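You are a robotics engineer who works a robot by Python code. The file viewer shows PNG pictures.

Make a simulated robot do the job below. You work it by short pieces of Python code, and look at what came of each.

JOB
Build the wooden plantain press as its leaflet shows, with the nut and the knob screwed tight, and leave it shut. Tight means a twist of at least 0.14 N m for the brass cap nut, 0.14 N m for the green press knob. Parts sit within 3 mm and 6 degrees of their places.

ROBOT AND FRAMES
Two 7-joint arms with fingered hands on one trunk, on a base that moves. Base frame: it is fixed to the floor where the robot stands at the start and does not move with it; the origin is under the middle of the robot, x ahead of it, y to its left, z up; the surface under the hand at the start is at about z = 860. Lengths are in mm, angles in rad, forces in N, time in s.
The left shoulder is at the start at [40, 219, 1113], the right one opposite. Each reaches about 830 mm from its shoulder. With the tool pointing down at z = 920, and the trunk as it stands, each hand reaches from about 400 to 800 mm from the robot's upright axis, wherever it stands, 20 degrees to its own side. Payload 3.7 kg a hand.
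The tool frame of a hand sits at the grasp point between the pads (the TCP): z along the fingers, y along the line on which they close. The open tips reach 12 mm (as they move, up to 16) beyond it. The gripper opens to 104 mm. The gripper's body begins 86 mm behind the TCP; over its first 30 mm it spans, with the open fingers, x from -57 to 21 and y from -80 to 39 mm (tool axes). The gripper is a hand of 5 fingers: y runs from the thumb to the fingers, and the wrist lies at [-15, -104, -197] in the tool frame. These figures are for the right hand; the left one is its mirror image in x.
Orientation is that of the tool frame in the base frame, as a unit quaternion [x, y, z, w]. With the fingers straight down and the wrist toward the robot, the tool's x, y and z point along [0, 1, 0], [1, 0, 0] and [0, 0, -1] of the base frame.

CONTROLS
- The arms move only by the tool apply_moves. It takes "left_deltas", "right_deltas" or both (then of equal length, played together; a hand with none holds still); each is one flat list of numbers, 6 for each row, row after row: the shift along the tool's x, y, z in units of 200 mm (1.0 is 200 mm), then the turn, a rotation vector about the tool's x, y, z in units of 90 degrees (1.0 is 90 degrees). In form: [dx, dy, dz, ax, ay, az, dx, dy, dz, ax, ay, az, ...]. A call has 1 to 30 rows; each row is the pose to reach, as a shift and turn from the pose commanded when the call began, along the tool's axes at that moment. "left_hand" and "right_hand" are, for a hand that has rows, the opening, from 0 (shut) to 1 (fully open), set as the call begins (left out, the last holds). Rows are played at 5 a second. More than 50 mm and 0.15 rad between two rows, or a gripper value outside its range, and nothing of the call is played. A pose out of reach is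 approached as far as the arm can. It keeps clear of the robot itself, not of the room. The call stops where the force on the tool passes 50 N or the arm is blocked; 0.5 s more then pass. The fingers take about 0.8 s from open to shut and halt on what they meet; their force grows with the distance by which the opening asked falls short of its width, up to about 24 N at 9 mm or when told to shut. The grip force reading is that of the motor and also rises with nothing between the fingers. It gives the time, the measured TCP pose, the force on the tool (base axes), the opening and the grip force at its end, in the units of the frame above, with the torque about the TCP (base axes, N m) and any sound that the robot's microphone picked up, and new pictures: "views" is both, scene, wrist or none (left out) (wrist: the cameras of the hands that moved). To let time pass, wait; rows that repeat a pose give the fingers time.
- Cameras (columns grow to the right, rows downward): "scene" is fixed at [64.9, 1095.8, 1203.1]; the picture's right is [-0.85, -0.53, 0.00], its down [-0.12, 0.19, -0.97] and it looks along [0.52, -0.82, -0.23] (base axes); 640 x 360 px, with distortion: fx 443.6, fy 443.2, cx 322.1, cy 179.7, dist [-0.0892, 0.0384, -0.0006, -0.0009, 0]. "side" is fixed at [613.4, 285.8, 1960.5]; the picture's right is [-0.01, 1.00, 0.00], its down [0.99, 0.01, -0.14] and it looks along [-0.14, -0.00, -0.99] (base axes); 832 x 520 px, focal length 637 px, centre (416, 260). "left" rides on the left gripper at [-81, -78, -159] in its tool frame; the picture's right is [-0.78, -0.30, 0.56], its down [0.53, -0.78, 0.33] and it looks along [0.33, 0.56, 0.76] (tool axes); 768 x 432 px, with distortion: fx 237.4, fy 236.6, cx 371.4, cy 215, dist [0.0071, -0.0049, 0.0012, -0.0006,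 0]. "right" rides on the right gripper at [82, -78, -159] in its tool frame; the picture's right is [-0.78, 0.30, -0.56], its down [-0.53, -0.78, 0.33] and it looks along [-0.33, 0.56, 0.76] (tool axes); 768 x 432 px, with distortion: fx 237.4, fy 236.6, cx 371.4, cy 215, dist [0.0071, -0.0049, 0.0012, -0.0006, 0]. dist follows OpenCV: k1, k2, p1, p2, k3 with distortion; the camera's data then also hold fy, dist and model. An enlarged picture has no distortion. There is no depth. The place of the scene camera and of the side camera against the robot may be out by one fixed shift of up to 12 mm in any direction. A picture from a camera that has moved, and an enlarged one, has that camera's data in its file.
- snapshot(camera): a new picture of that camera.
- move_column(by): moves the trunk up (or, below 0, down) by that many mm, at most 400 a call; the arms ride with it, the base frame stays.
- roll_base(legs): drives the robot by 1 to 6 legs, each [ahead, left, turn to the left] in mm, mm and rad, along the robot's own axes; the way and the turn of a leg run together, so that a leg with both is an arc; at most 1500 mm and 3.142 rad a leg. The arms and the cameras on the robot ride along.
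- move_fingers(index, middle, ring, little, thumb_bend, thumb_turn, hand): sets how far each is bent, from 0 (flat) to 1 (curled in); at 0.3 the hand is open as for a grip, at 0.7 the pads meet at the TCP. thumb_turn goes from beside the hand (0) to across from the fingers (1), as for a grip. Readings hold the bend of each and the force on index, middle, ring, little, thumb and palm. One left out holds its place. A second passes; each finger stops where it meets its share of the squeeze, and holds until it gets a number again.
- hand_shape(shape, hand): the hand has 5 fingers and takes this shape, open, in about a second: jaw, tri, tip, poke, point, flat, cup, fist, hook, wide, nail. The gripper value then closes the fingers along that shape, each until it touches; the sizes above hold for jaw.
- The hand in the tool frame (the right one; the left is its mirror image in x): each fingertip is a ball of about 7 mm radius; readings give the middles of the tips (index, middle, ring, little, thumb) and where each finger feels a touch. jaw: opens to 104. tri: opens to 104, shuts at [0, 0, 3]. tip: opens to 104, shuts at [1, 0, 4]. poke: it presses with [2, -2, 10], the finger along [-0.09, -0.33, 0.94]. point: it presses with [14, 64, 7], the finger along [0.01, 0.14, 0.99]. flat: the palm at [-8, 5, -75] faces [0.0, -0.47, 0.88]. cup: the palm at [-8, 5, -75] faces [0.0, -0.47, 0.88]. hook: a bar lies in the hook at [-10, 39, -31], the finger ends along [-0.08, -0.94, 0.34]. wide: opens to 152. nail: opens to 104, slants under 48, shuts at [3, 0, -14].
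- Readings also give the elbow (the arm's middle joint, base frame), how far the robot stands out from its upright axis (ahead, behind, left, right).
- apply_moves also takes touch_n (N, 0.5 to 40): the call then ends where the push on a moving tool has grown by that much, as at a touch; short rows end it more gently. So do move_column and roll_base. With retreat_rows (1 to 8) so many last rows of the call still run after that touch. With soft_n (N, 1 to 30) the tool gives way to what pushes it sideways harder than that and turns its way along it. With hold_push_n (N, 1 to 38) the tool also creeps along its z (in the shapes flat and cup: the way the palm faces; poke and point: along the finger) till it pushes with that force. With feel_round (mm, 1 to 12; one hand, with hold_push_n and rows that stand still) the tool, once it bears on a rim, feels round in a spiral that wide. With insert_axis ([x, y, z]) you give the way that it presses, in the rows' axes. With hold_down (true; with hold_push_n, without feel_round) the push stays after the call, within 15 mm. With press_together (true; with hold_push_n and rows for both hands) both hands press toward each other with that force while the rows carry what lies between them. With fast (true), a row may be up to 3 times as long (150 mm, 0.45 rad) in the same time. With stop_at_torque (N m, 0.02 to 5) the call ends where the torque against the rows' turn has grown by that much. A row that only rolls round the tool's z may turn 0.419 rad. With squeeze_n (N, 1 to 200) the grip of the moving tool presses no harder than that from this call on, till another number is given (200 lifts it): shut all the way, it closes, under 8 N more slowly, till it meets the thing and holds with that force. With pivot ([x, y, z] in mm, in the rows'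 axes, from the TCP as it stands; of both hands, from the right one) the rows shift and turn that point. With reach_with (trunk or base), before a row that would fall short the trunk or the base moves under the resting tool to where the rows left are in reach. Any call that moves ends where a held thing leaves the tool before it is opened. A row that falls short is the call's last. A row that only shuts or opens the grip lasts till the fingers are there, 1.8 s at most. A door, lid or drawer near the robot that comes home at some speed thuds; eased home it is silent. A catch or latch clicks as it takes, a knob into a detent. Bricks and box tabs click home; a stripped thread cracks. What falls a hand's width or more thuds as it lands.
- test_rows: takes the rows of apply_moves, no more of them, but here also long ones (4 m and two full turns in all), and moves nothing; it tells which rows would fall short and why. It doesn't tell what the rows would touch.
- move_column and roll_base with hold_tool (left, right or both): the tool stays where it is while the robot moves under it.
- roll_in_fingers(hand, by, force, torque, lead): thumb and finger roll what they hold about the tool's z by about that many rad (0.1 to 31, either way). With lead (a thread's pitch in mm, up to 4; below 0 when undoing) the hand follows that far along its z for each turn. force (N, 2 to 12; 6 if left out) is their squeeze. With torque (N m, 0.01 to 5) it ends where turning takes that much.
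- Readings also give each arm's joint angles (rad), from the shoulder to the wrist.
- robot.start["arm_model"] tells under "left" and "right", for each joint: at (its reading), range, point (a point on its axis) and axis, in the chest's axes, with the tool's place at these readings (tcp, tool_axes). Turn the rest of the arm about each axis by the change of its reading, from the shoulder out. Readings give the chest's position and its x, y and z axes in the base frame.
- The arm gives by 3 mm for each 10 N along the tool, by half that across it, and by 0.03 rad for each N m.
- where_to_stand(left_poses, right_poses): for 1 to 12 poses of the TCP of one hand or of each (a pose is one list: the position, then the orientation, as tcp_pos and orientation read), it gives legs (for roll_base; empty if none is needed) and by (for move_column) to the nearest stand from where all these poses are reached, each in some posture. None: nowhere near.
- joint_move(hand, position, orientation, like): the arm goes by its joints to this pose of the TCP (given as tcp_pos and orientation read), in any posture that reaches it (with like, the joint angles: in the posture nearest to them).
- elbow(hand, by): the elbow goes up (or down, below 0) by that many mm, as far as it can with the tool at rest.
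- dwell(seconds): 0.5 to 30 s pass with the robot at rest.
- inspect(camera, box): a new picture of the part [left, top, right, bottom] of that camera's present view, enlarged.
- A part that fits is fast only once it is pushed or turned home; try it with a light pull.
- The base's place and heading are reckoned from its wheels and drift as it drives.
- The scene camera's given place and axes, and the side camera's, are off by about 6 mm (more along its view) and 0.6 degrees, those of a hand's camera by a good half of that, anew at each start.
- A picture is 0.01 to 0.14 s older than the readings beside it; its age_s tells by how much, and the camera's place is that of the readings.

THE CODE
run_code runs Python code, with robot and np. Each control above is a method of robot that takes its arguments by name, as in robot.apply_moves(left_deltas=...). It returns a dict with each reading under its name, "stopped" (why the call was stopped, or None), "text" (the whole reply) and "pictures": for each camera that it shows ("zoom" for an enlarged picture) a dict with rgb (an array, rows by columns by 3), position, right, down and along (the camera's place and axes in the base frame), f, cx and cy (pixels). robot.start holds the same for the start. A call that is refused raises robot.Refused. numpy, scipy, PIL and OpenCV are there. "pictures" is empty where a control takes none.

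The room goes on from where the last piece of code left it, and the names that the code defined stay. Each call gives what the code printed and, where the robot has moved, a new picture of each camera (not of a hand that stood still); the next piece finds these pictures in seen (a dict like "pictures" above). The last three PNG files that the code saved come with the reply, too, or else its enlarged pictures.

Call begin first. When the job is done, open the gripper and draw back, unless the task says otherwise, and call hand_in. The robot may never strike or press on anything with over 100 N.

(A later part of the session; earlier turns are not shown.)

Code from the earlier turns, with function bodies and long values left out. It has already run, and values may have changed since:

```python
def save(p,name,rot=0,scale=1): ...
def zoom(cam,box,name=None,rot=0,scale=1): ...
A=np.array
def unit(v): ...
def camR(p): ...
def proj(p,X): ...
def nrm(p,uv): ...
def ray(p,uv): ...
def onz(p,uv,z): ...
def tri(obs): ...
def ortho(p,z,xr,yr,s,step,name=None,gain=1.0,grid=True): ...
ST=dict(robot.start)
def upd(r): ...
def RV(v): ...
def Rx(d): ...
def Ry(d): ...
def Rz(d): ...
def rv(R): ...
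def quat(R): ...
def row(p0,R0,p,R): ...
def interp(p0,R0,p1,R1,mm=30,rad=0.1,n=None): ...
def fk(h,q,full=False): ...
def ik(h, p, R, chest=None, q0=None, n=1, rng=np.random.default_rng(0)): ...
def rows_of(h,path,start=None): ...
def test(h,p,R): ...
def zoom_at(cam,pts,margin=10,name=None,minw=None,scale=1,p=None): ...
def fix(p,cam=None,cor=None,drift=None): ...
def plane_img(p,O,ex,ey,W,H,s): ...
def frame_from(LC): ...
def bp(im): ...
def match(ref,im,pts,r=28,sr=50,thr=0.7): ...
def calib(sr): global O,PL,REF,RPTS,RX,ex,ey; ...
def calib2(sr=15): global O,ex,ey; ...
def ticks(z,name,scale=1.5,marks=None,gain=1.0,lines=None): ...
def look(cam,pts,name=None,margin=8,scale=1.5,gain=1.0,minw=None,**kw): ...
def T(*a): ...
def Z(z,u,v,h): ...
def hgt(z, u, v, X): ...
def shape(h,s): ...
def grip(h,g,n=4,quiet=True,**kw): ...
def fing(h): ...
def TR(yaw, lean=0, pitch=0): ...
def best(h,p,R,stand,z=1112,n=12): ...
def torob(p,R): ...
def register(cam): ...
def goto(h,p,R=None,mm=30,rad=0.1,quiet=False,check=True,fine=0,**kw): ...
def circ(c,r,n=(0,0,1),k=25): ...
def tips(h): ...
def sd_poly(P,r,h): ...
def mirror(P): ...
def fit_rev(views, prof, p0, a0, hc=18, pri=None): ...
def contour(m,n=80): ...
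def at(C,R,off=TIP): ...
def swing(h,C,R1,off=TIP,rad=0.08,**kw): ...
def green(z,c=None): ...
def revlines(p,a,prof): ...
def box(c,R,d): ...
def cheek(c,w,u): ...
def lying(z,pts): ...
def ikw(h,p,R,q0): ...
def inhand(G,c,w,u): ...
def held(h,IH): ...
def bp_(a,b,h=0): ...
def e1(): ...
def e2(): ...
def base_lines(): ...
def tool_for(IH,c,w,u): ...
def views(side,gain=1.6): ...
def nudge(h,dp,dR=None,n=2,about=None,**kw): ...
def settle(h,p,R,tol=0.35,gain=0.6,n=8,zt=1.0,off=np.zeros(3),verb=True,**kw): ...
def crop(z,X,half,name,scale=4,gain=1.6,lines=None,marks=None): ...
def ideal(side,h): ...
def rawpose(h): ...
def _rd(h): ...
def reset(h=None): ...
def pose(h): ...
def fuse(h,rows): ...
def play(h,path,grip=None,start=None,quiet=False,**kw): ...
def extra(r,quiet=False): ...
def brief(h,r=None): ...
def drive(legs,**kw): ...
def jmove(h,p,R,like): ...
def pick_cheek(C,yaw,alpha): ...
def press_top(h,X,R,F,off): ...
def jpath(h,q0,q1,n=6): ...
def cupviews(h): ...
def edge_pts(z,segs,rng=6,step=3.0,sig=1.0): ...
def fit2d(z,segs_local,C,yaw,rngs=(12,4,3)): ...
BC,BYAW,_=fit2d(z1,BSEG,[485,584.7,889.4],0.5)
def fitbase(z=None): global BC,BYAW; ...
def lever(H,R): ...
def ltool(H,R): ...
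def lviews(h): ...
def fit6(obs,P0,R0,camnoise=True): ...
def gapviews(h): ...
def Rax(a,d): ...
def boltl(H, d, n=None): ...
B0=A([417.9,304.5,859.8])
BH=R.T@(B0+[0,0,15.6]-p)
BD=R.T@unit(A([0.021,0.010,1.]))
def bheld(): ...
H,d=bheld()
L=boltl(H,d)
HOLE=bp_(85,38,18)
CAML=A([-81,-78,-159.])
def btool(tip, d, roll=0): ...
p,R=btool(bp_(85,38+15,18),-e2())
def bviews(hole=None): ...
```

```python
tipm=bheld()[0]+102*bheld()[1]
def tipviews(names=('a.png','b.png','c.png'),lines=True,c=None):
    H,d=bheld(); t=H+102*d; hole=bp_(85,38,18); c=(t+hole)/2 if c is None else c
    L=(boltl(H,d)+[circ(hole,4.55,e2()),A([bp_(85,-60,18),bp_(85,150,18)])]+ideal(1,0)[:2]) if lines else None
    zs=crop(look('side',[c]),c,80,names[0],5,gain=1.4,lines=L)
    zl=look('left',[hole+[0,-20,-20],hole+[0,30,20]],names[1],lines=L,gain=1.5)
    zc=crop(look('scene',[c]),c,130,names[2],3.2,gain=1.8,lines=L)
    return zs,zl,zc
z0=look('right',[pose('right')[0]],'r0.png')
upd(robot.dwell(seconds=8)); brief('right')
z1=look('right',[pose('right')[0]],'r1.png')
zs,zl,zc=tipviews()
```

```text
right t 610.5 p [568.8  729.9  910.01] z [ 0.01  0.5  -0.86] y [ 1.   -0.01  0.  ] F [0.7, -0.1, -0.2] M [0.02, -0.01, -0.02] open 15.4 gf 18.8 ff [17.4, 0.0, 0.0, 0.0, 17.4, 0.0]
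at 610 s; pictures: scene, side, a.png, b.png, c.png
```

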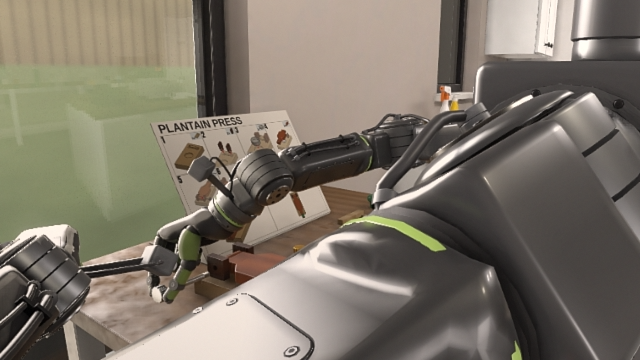

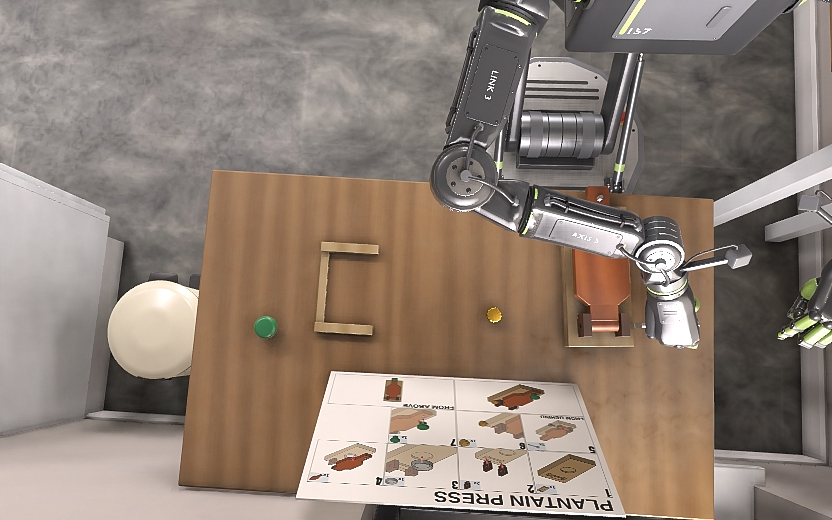

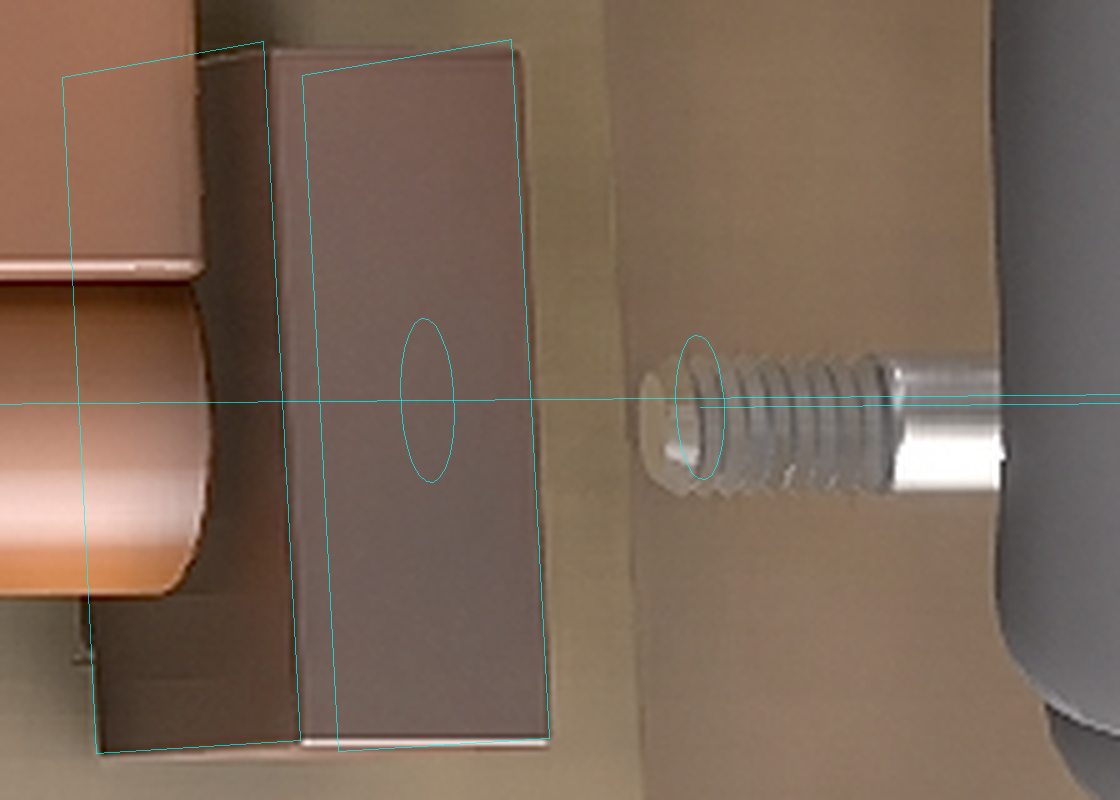

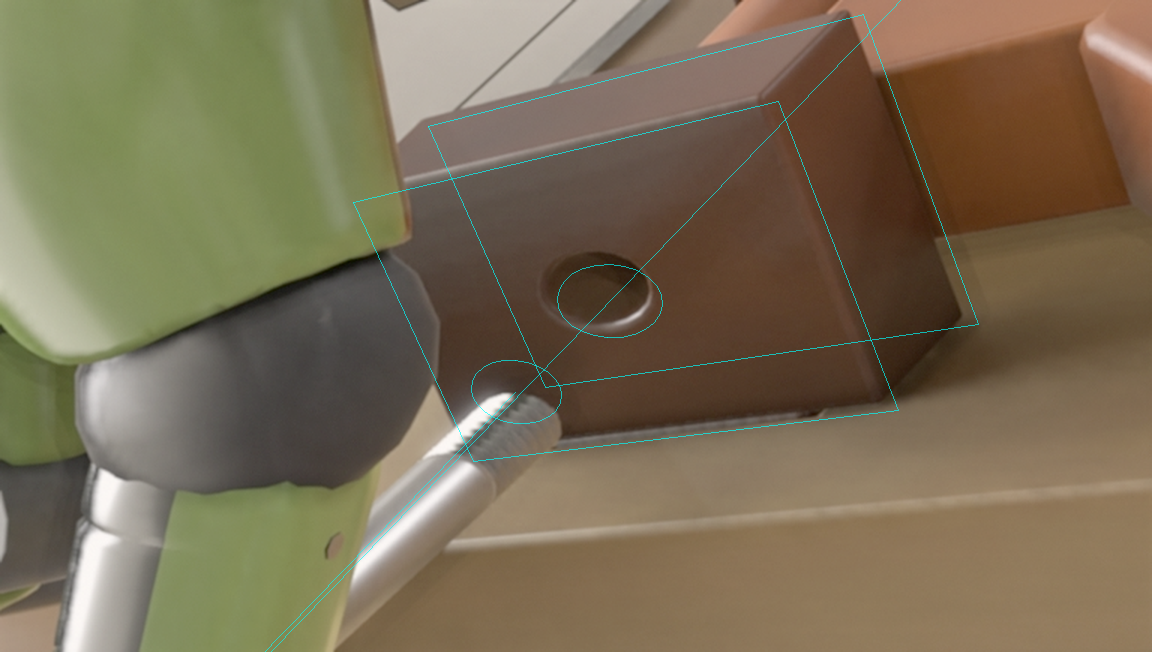

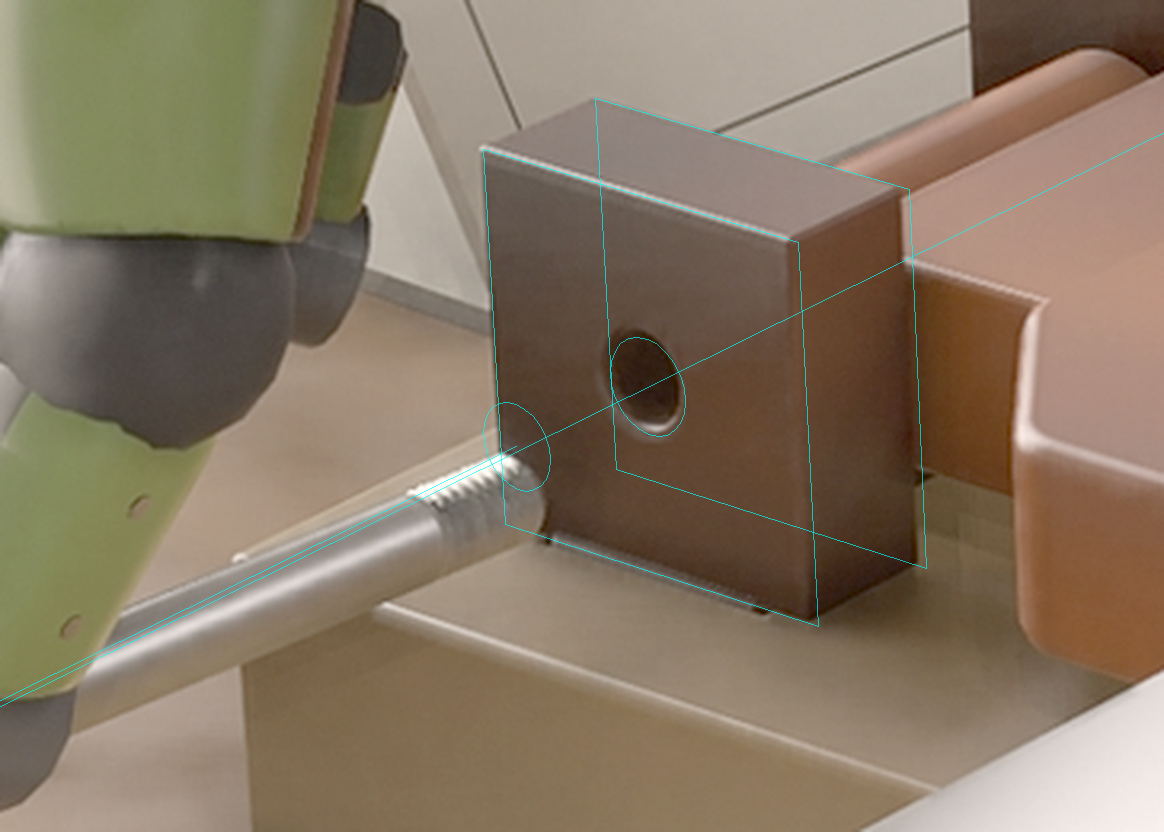

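```python
def settip(t):
    # re-aim the held bolt about the pinch so that its tip is at t
    global BH,BD
    p,R=pose('right'); c=p+R@(BH+8.5*BD); d=unit(A(t,float)-c)
    BD=R.T@d; BH=R.T@(c-8.5*d-p)
H,d=bheld(); settip(H+102*d+[0.9,0,-4.9])
p,R=btool(bp_(85.2,38+15,18.2),-e2()); goto('right',p,R,quiet=True)
p,R=btool(bp_(85.2,38+7,18.2),-e2()); goto('right',p,R,mm=4,touch_n=1.5)
zs,zl,zc=tipviews()
```

```text
right t 611.8 p [568.68 721.59 910.35] z [ 0.01  0.46 -0.89] y [ 1.   -0.02  0.  ] F [-0.9, 0.0, -0.3] M [0.04, -0.03, -0.01] open 15.4 gf 17.6 ff [17.3, 0.0, 0.0, 0.0, 17.4, 0.1] 
   err [ 0.08 -0.37  0.24] 0.03 q [1.438, 0.346, -1.618, 1.695, 0.782, -1.004, 1.74] elbow [369.0, 332.6, 1102.9]
at 612 s; pictures: scene, right, side, a.png, b.png, c.png
```

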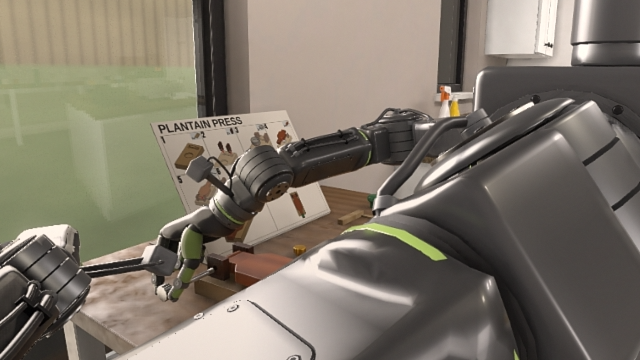

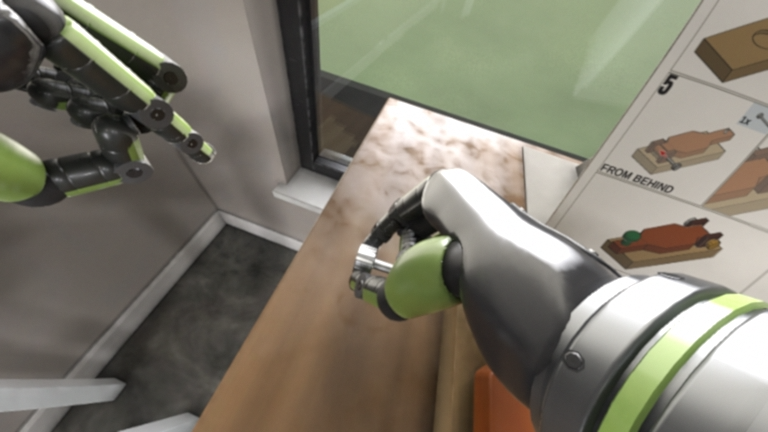

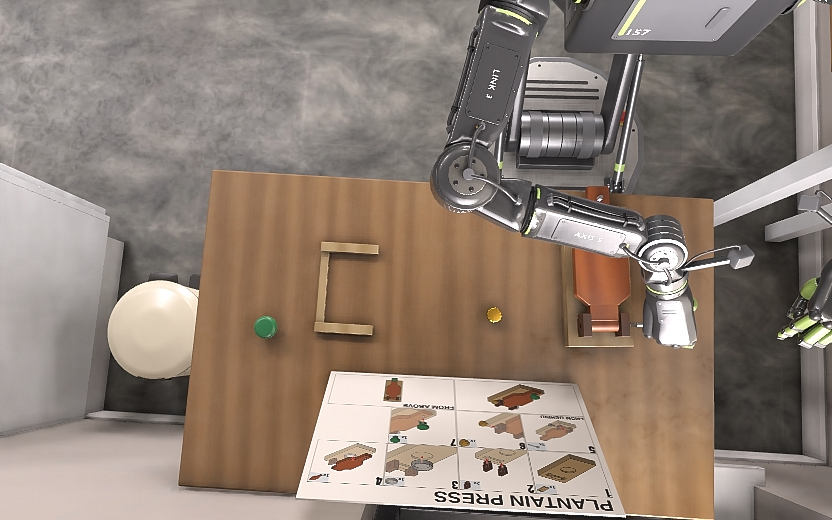

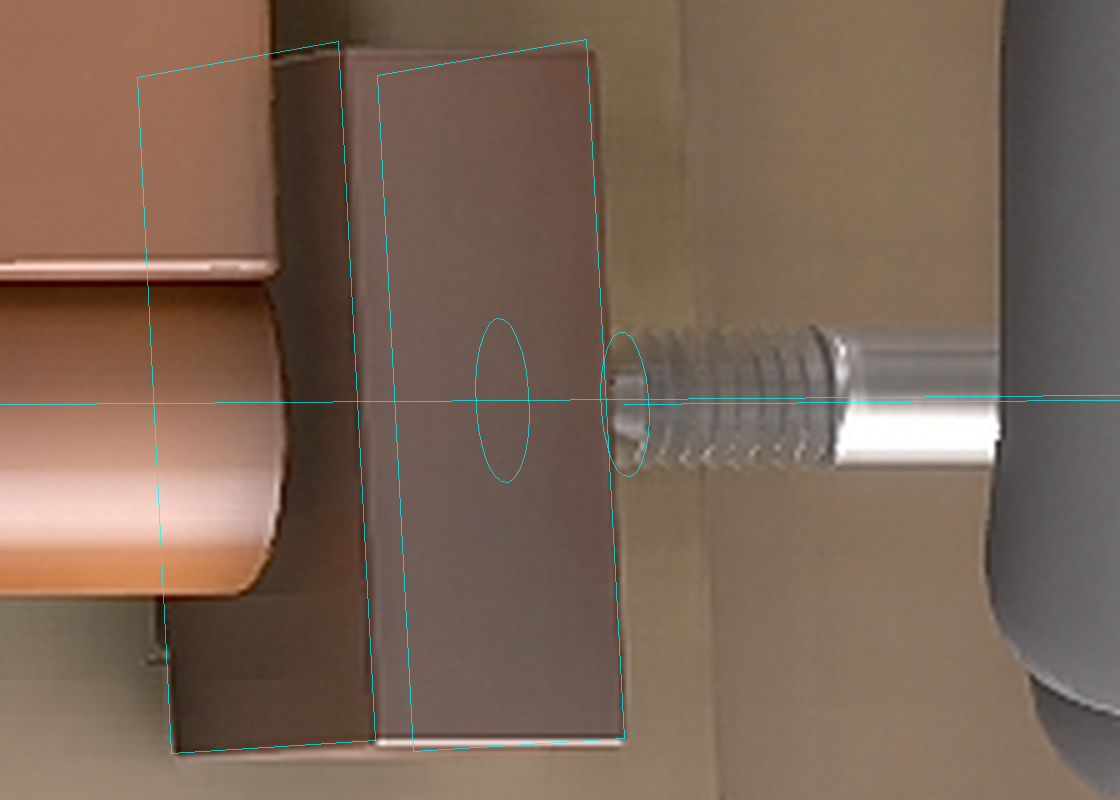

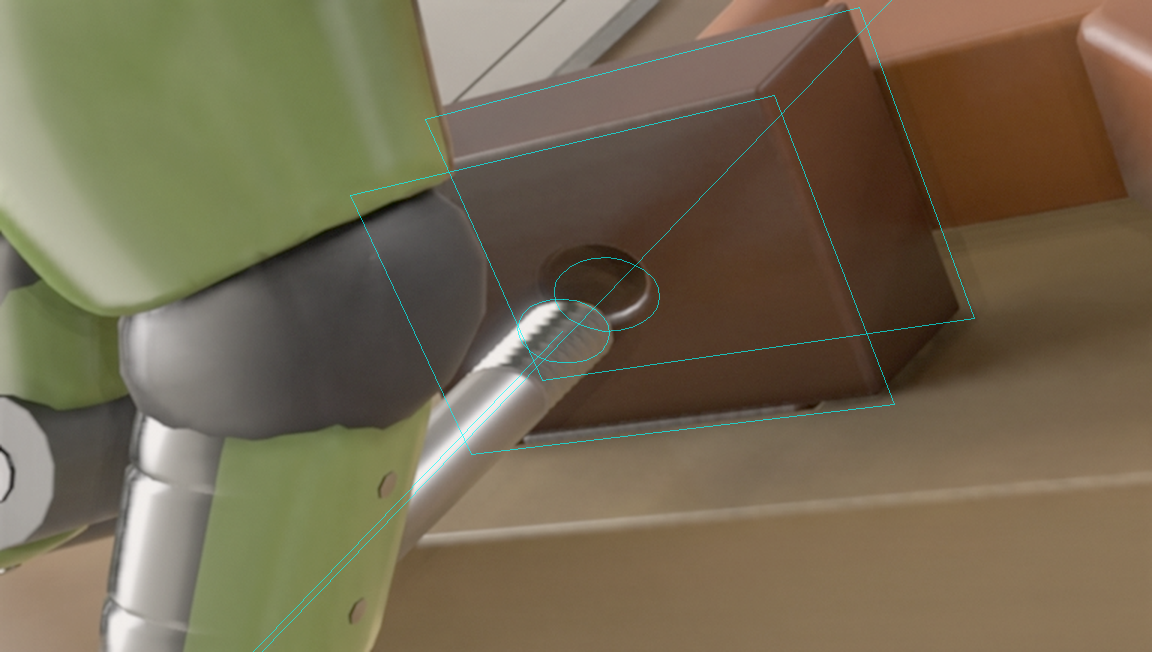

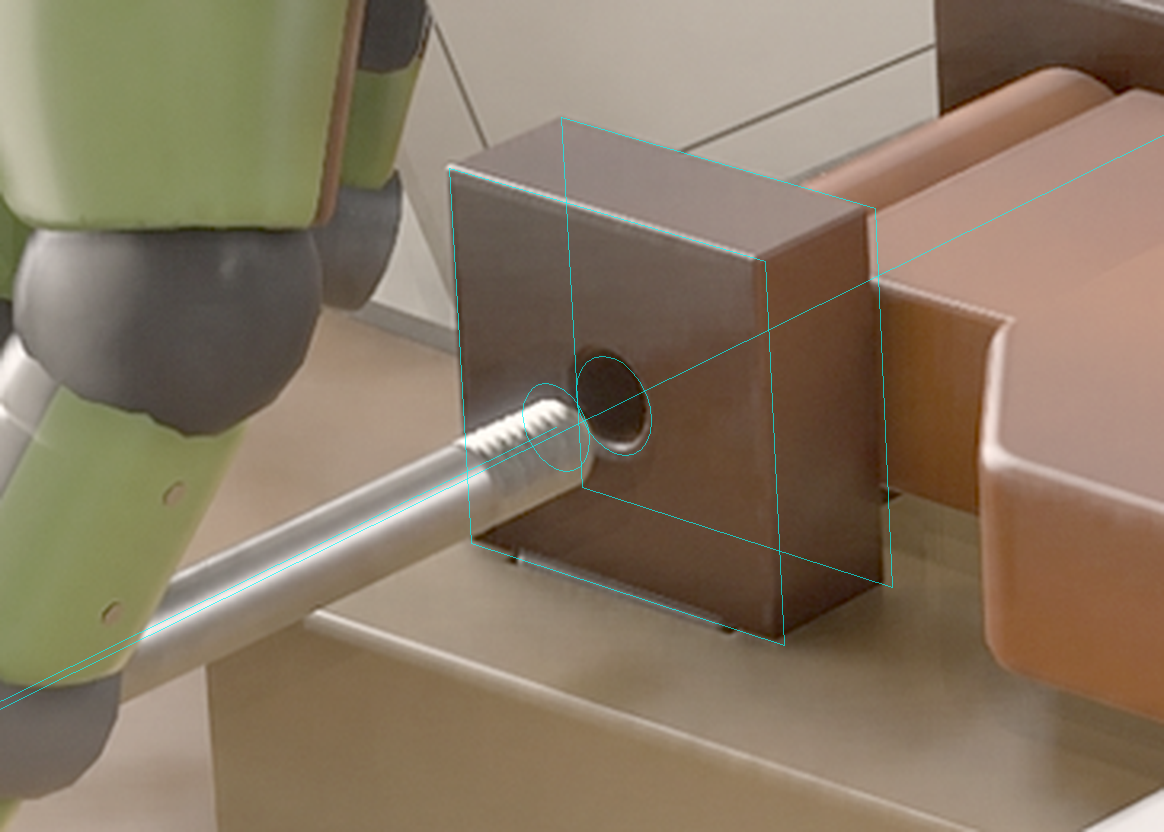

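```python
p,R=pose('right'); BH=BH+R.T@A([-0.3,0,-0.9])
nudge('right',[0.6,0,1.1],n=2)
nudge('right',-5.5*e2(),n=4,touch_n=1.2); brief('right')
zs,zl,zc=tipviews(c=bp_(85,45,18))
```

```text
right t 613.7 p [569.47 716.21 911.24] z [ 0.01  0.46 -0.89] y [ 1.   -0.02  0.  ] F [-0.3, -0.1, -0.5] M [0.0, -0.01, 0.0] open 15.3 gf 17.7 ff [16.9, 0.0, 0.1, 0.0, 17.0, 0.0]
at 614 s; pictures: scene, right, side, a.png, b.png, c.png
```

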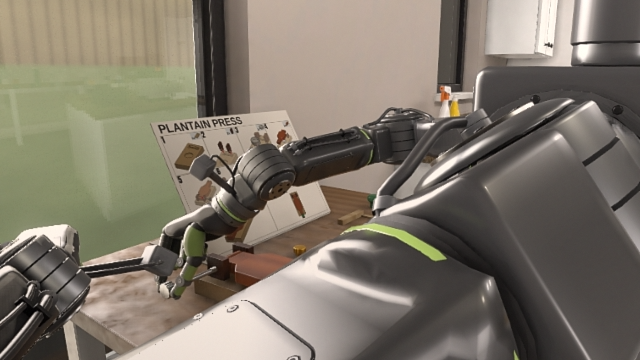

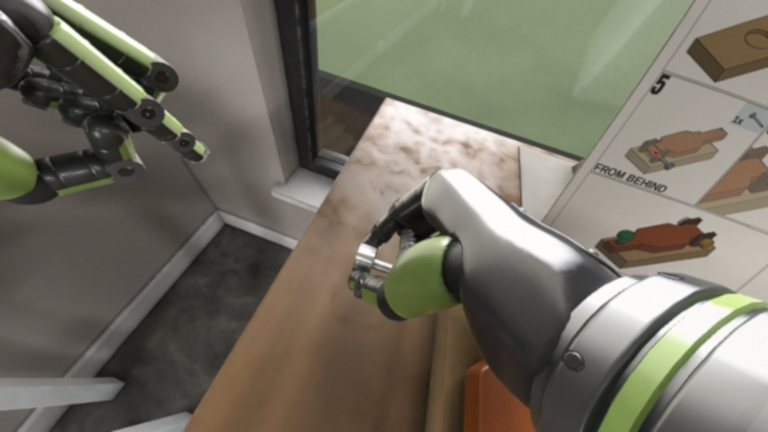

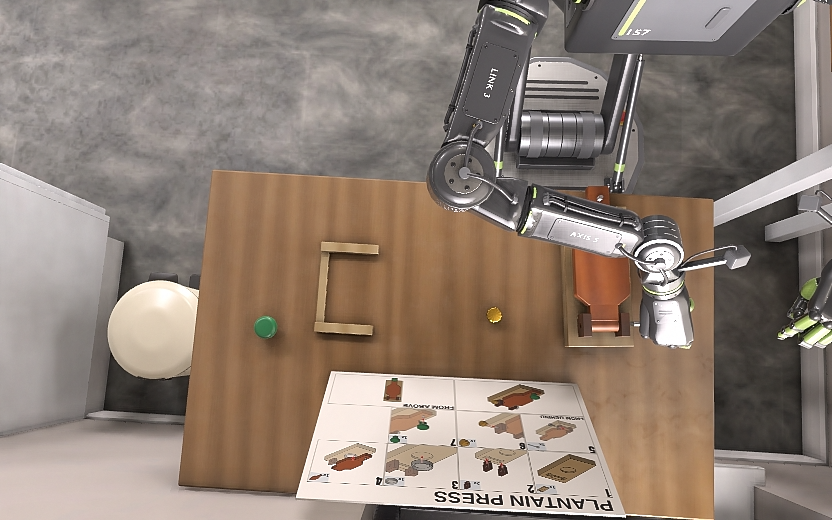

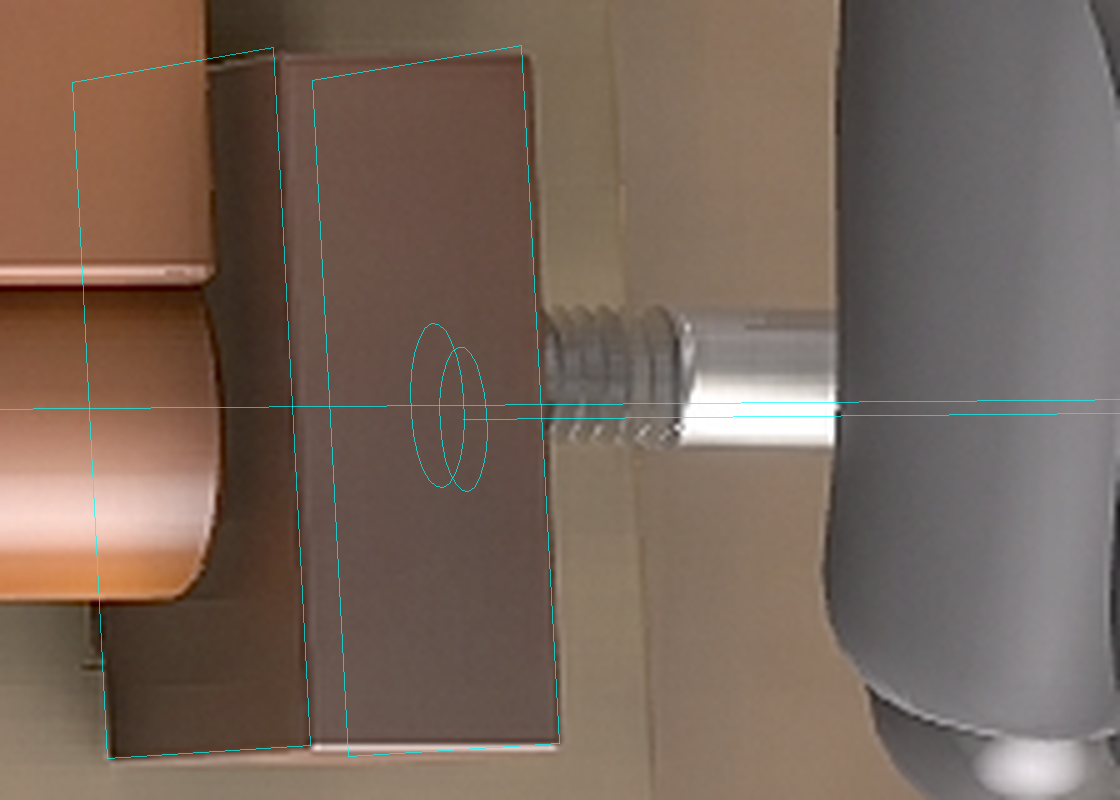

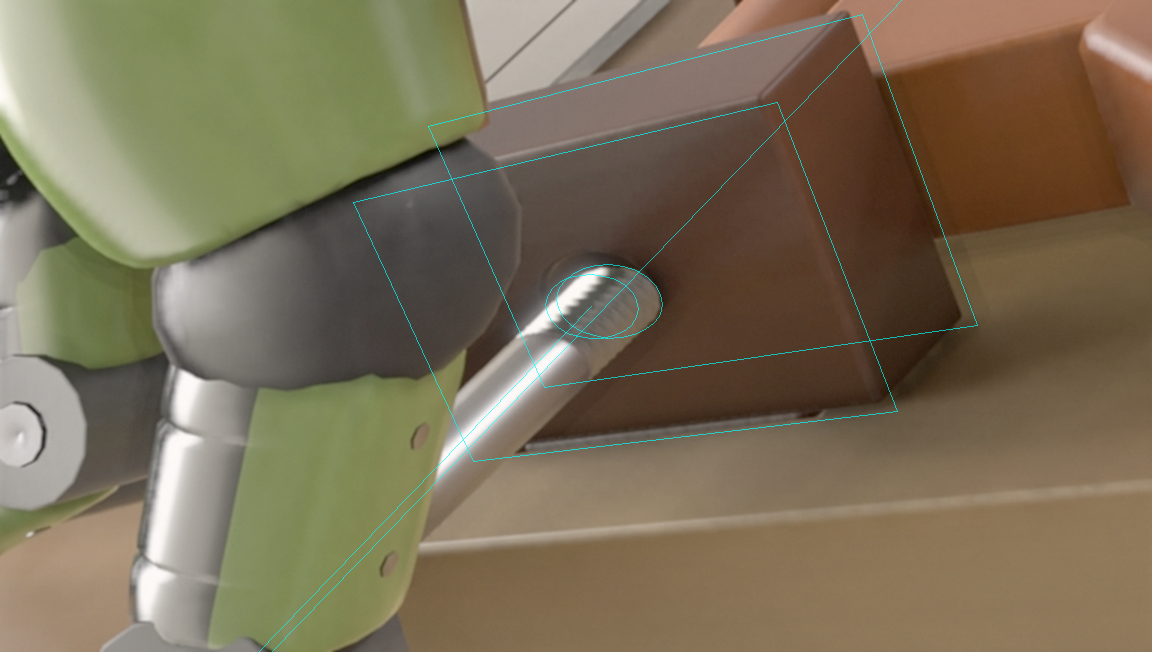

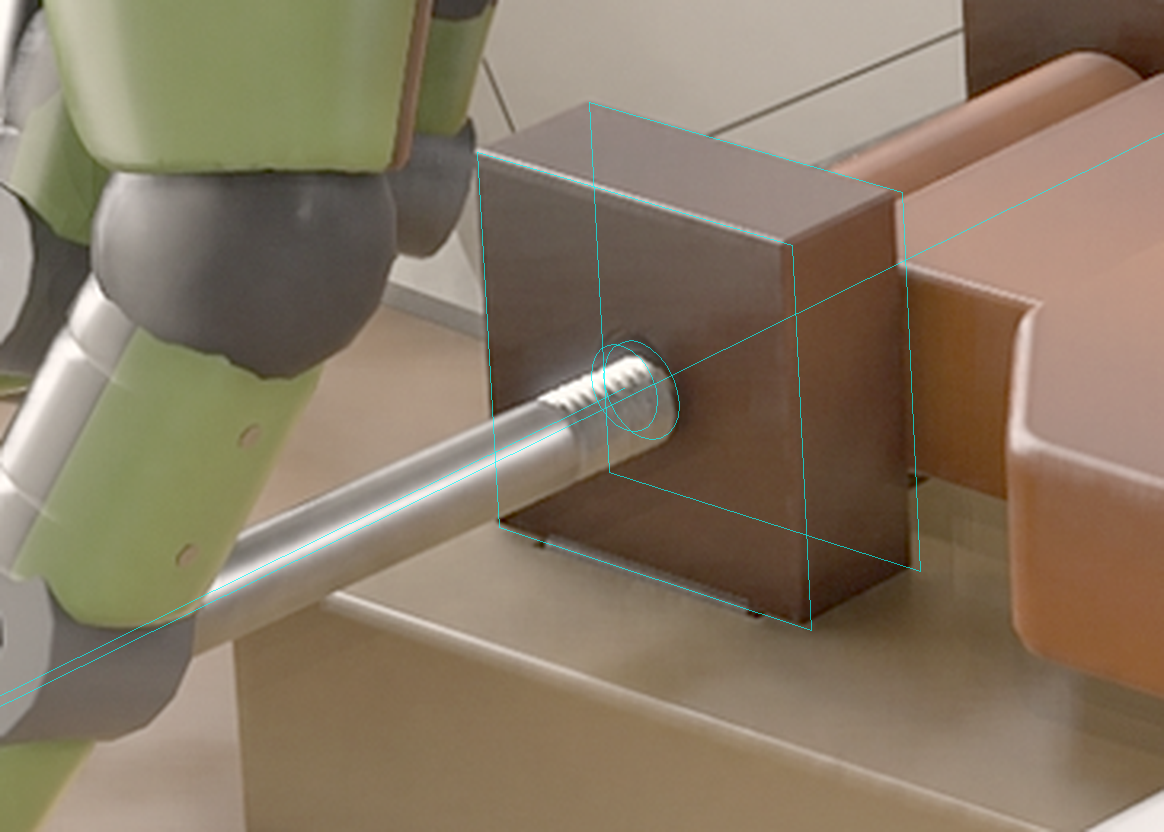

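```python
import cv2
def shaft_x(b0=55,b1=58):
    z=look('side',[bp_(85,50,18)]); im=z['rgb'].astype(np.float32)
    aa=np.arange(-8,8.01,.05); out=[]
    prof=0
    for b in np.linspace(b0,b1,7):
        uv=proj(z,A([bp_(85+a,b,18) for a in aa])).astype(np.float32)
        c=cv2.remap(im,uv[:,0:1].copy(),uv[:,1:2].copy(),cv2.INTER_LINEAR)[:,0]
        prof=prof+(c[:,0]-c[:,2])/(c.sum(1)+1)
    prof/=7; bg=np.median(np.r_[prof[:15],prof[-15:]]); m=prof<bg*0.55
    k=np.where(m)[0]
    return (aa[k[0]]+aa[k[-1]])/2, aa[k[-1]]-aa[k[0]]
AX=0.4
for i in range(4):
    a,w=shaft_x(); print('shaft',round(a,2),round(w,2),ST['right_finger forces'])
    if abs(a-AX)<0.35: break
    nudge('right',(AX-a)*e1(),n=1)
zs,zl,zc=tipviews(c=bp_(85,45,18),lines=False)
```

```text
shaft -1.18 7.15 [16.9, 0.0, 0.1, 0.0, 17.0, 0.0]
shaft -0.88 7.45 [16.8, 0.0, 0.1, 0.0, 16.9, 0.1]
shaft 0.8 7.2 [16.8, 0.0, 0.0, 0.0, 16.8, 0.1]
shaft 0.82 7.25 [16.7, 0.0, 0.0, 0.0, 16.7, 0.1]
at 615 s; pictures: scene, side, a.png, b.png, c.png
```

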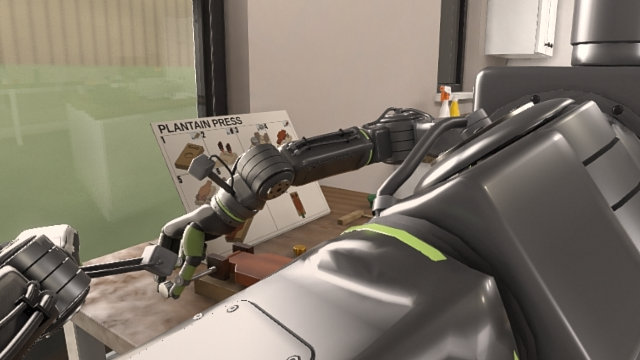

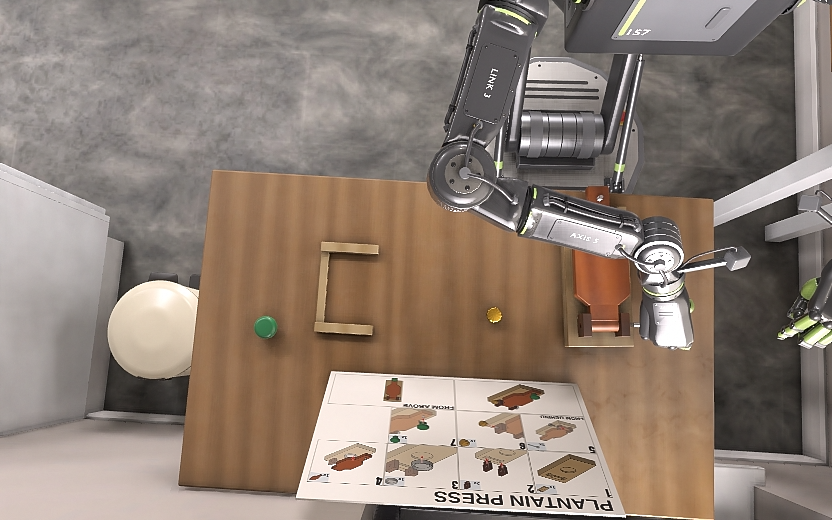

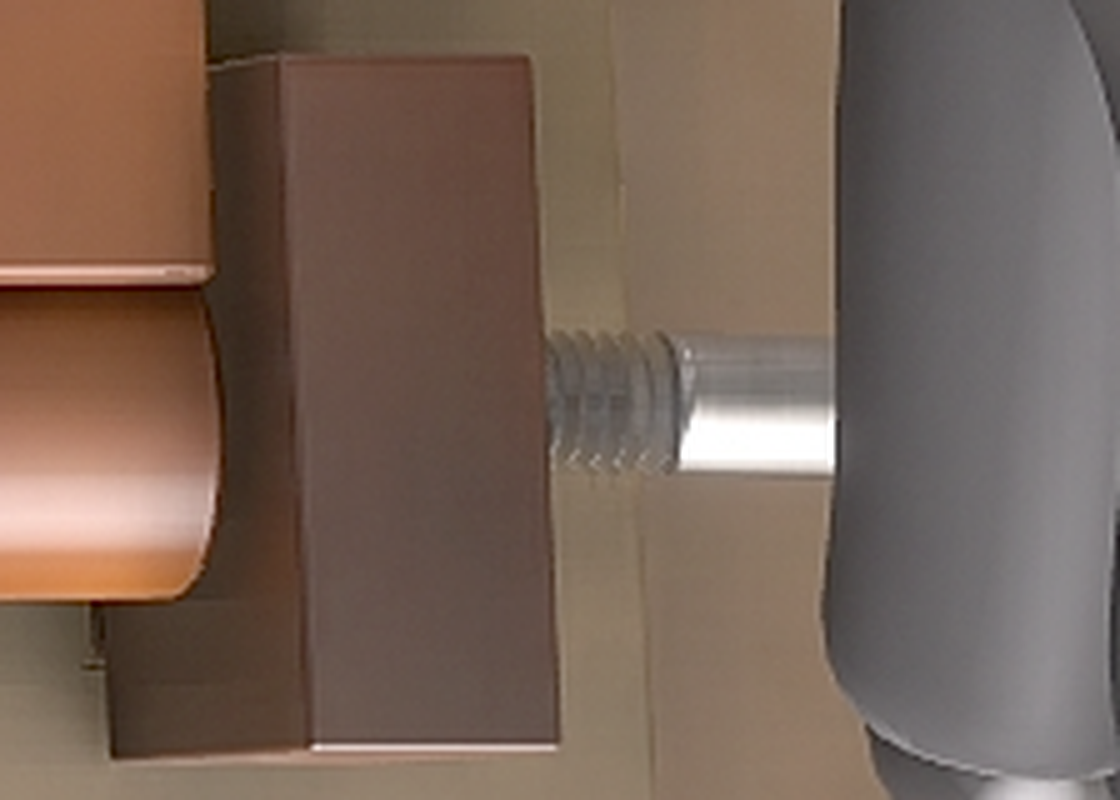

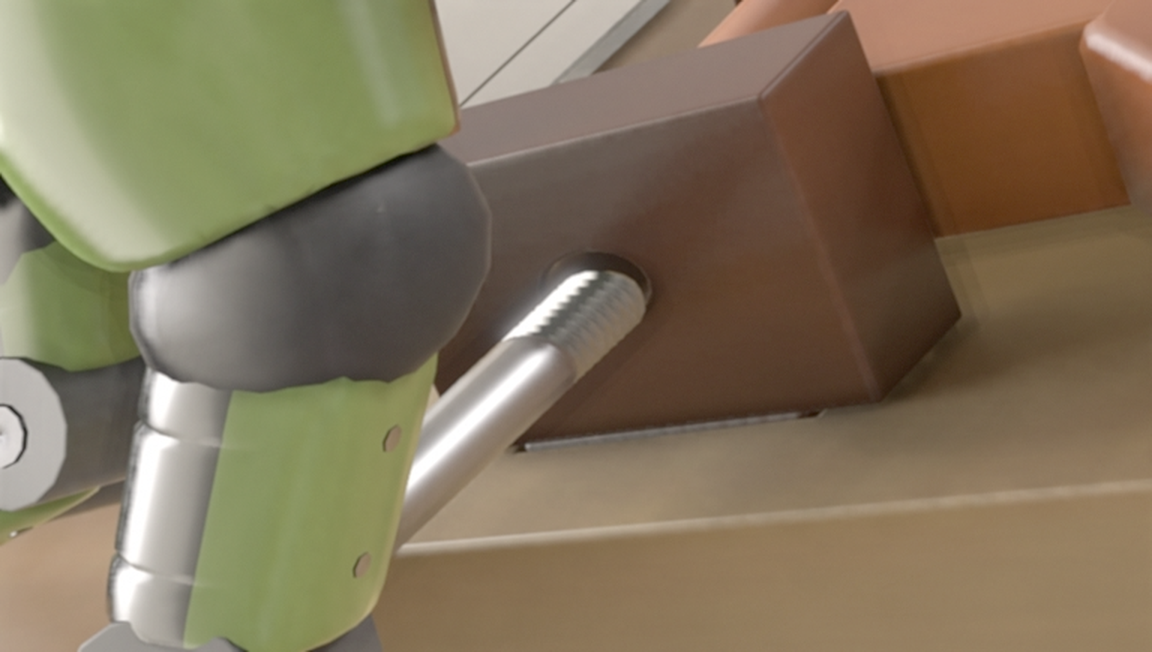

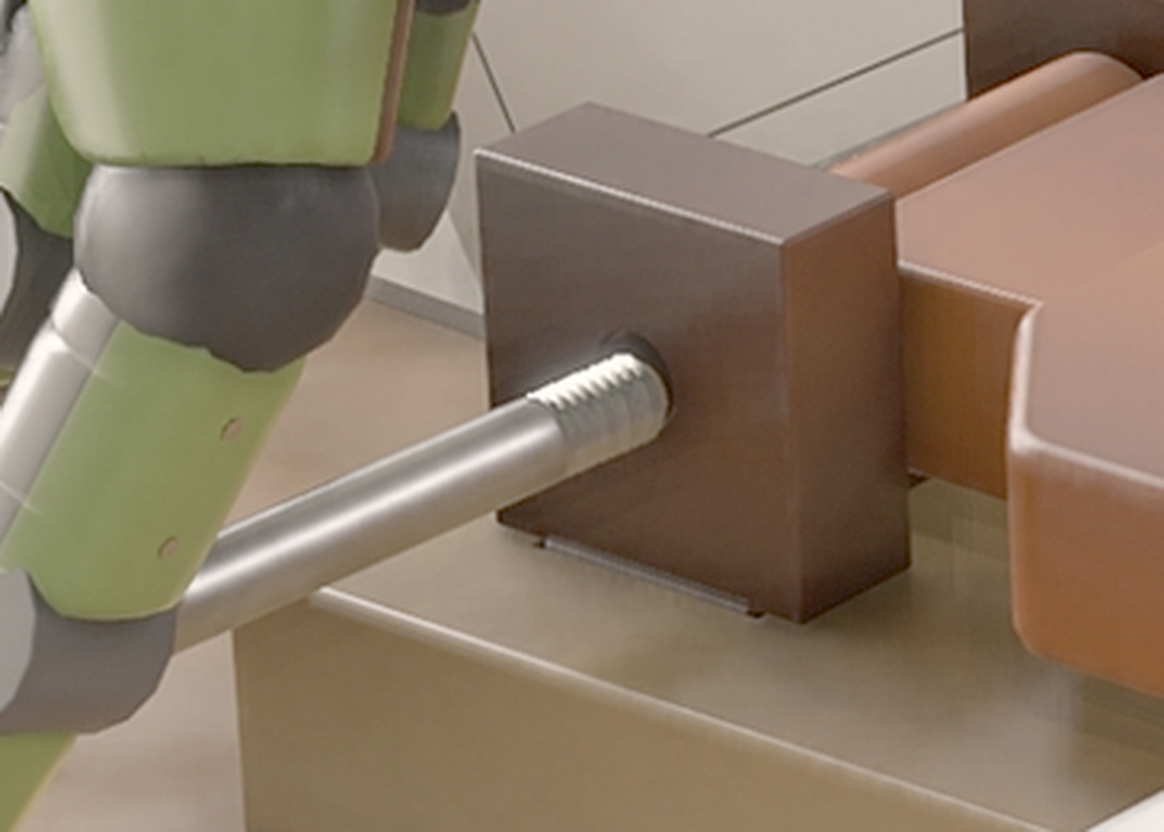

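```python
nudge('right',[0.4,0,0.7],n=1)
r=nudge('right',-6*e2(),n=4,touch_n=1.5); brief('right'); print(shaft_x(52,55), ST['right_fingertips'])
zs,zl,zc=tipviews(c=bp_(85,45,18),lines=False)
```

```text
right t 617.1 p [571.95 710.03 912.18] z [ 0.01  0.46 -0.89] y [ 1.   -0.02 -0.  ] F [0.1, 0.3, 0.0] M [0.02, -0.02, -0.02] open 15.3 gf 17.7 ff [17.0, 0.0, 0.1, 0.0, 17.1, 0.0] 
(np.float64(2.074999999999964), np.float64(6.449999999999977)) [[-0.1, 15.4, 4.1], [-8.2, -3.2, -57.7], [-24.7, -4.8, -66.5], [-37.0, -5.4, -71.0], [0.1, -15.3, 3.4]]
at 617 s; pictures: scene, right, side, a.png, b.png, c.png
```

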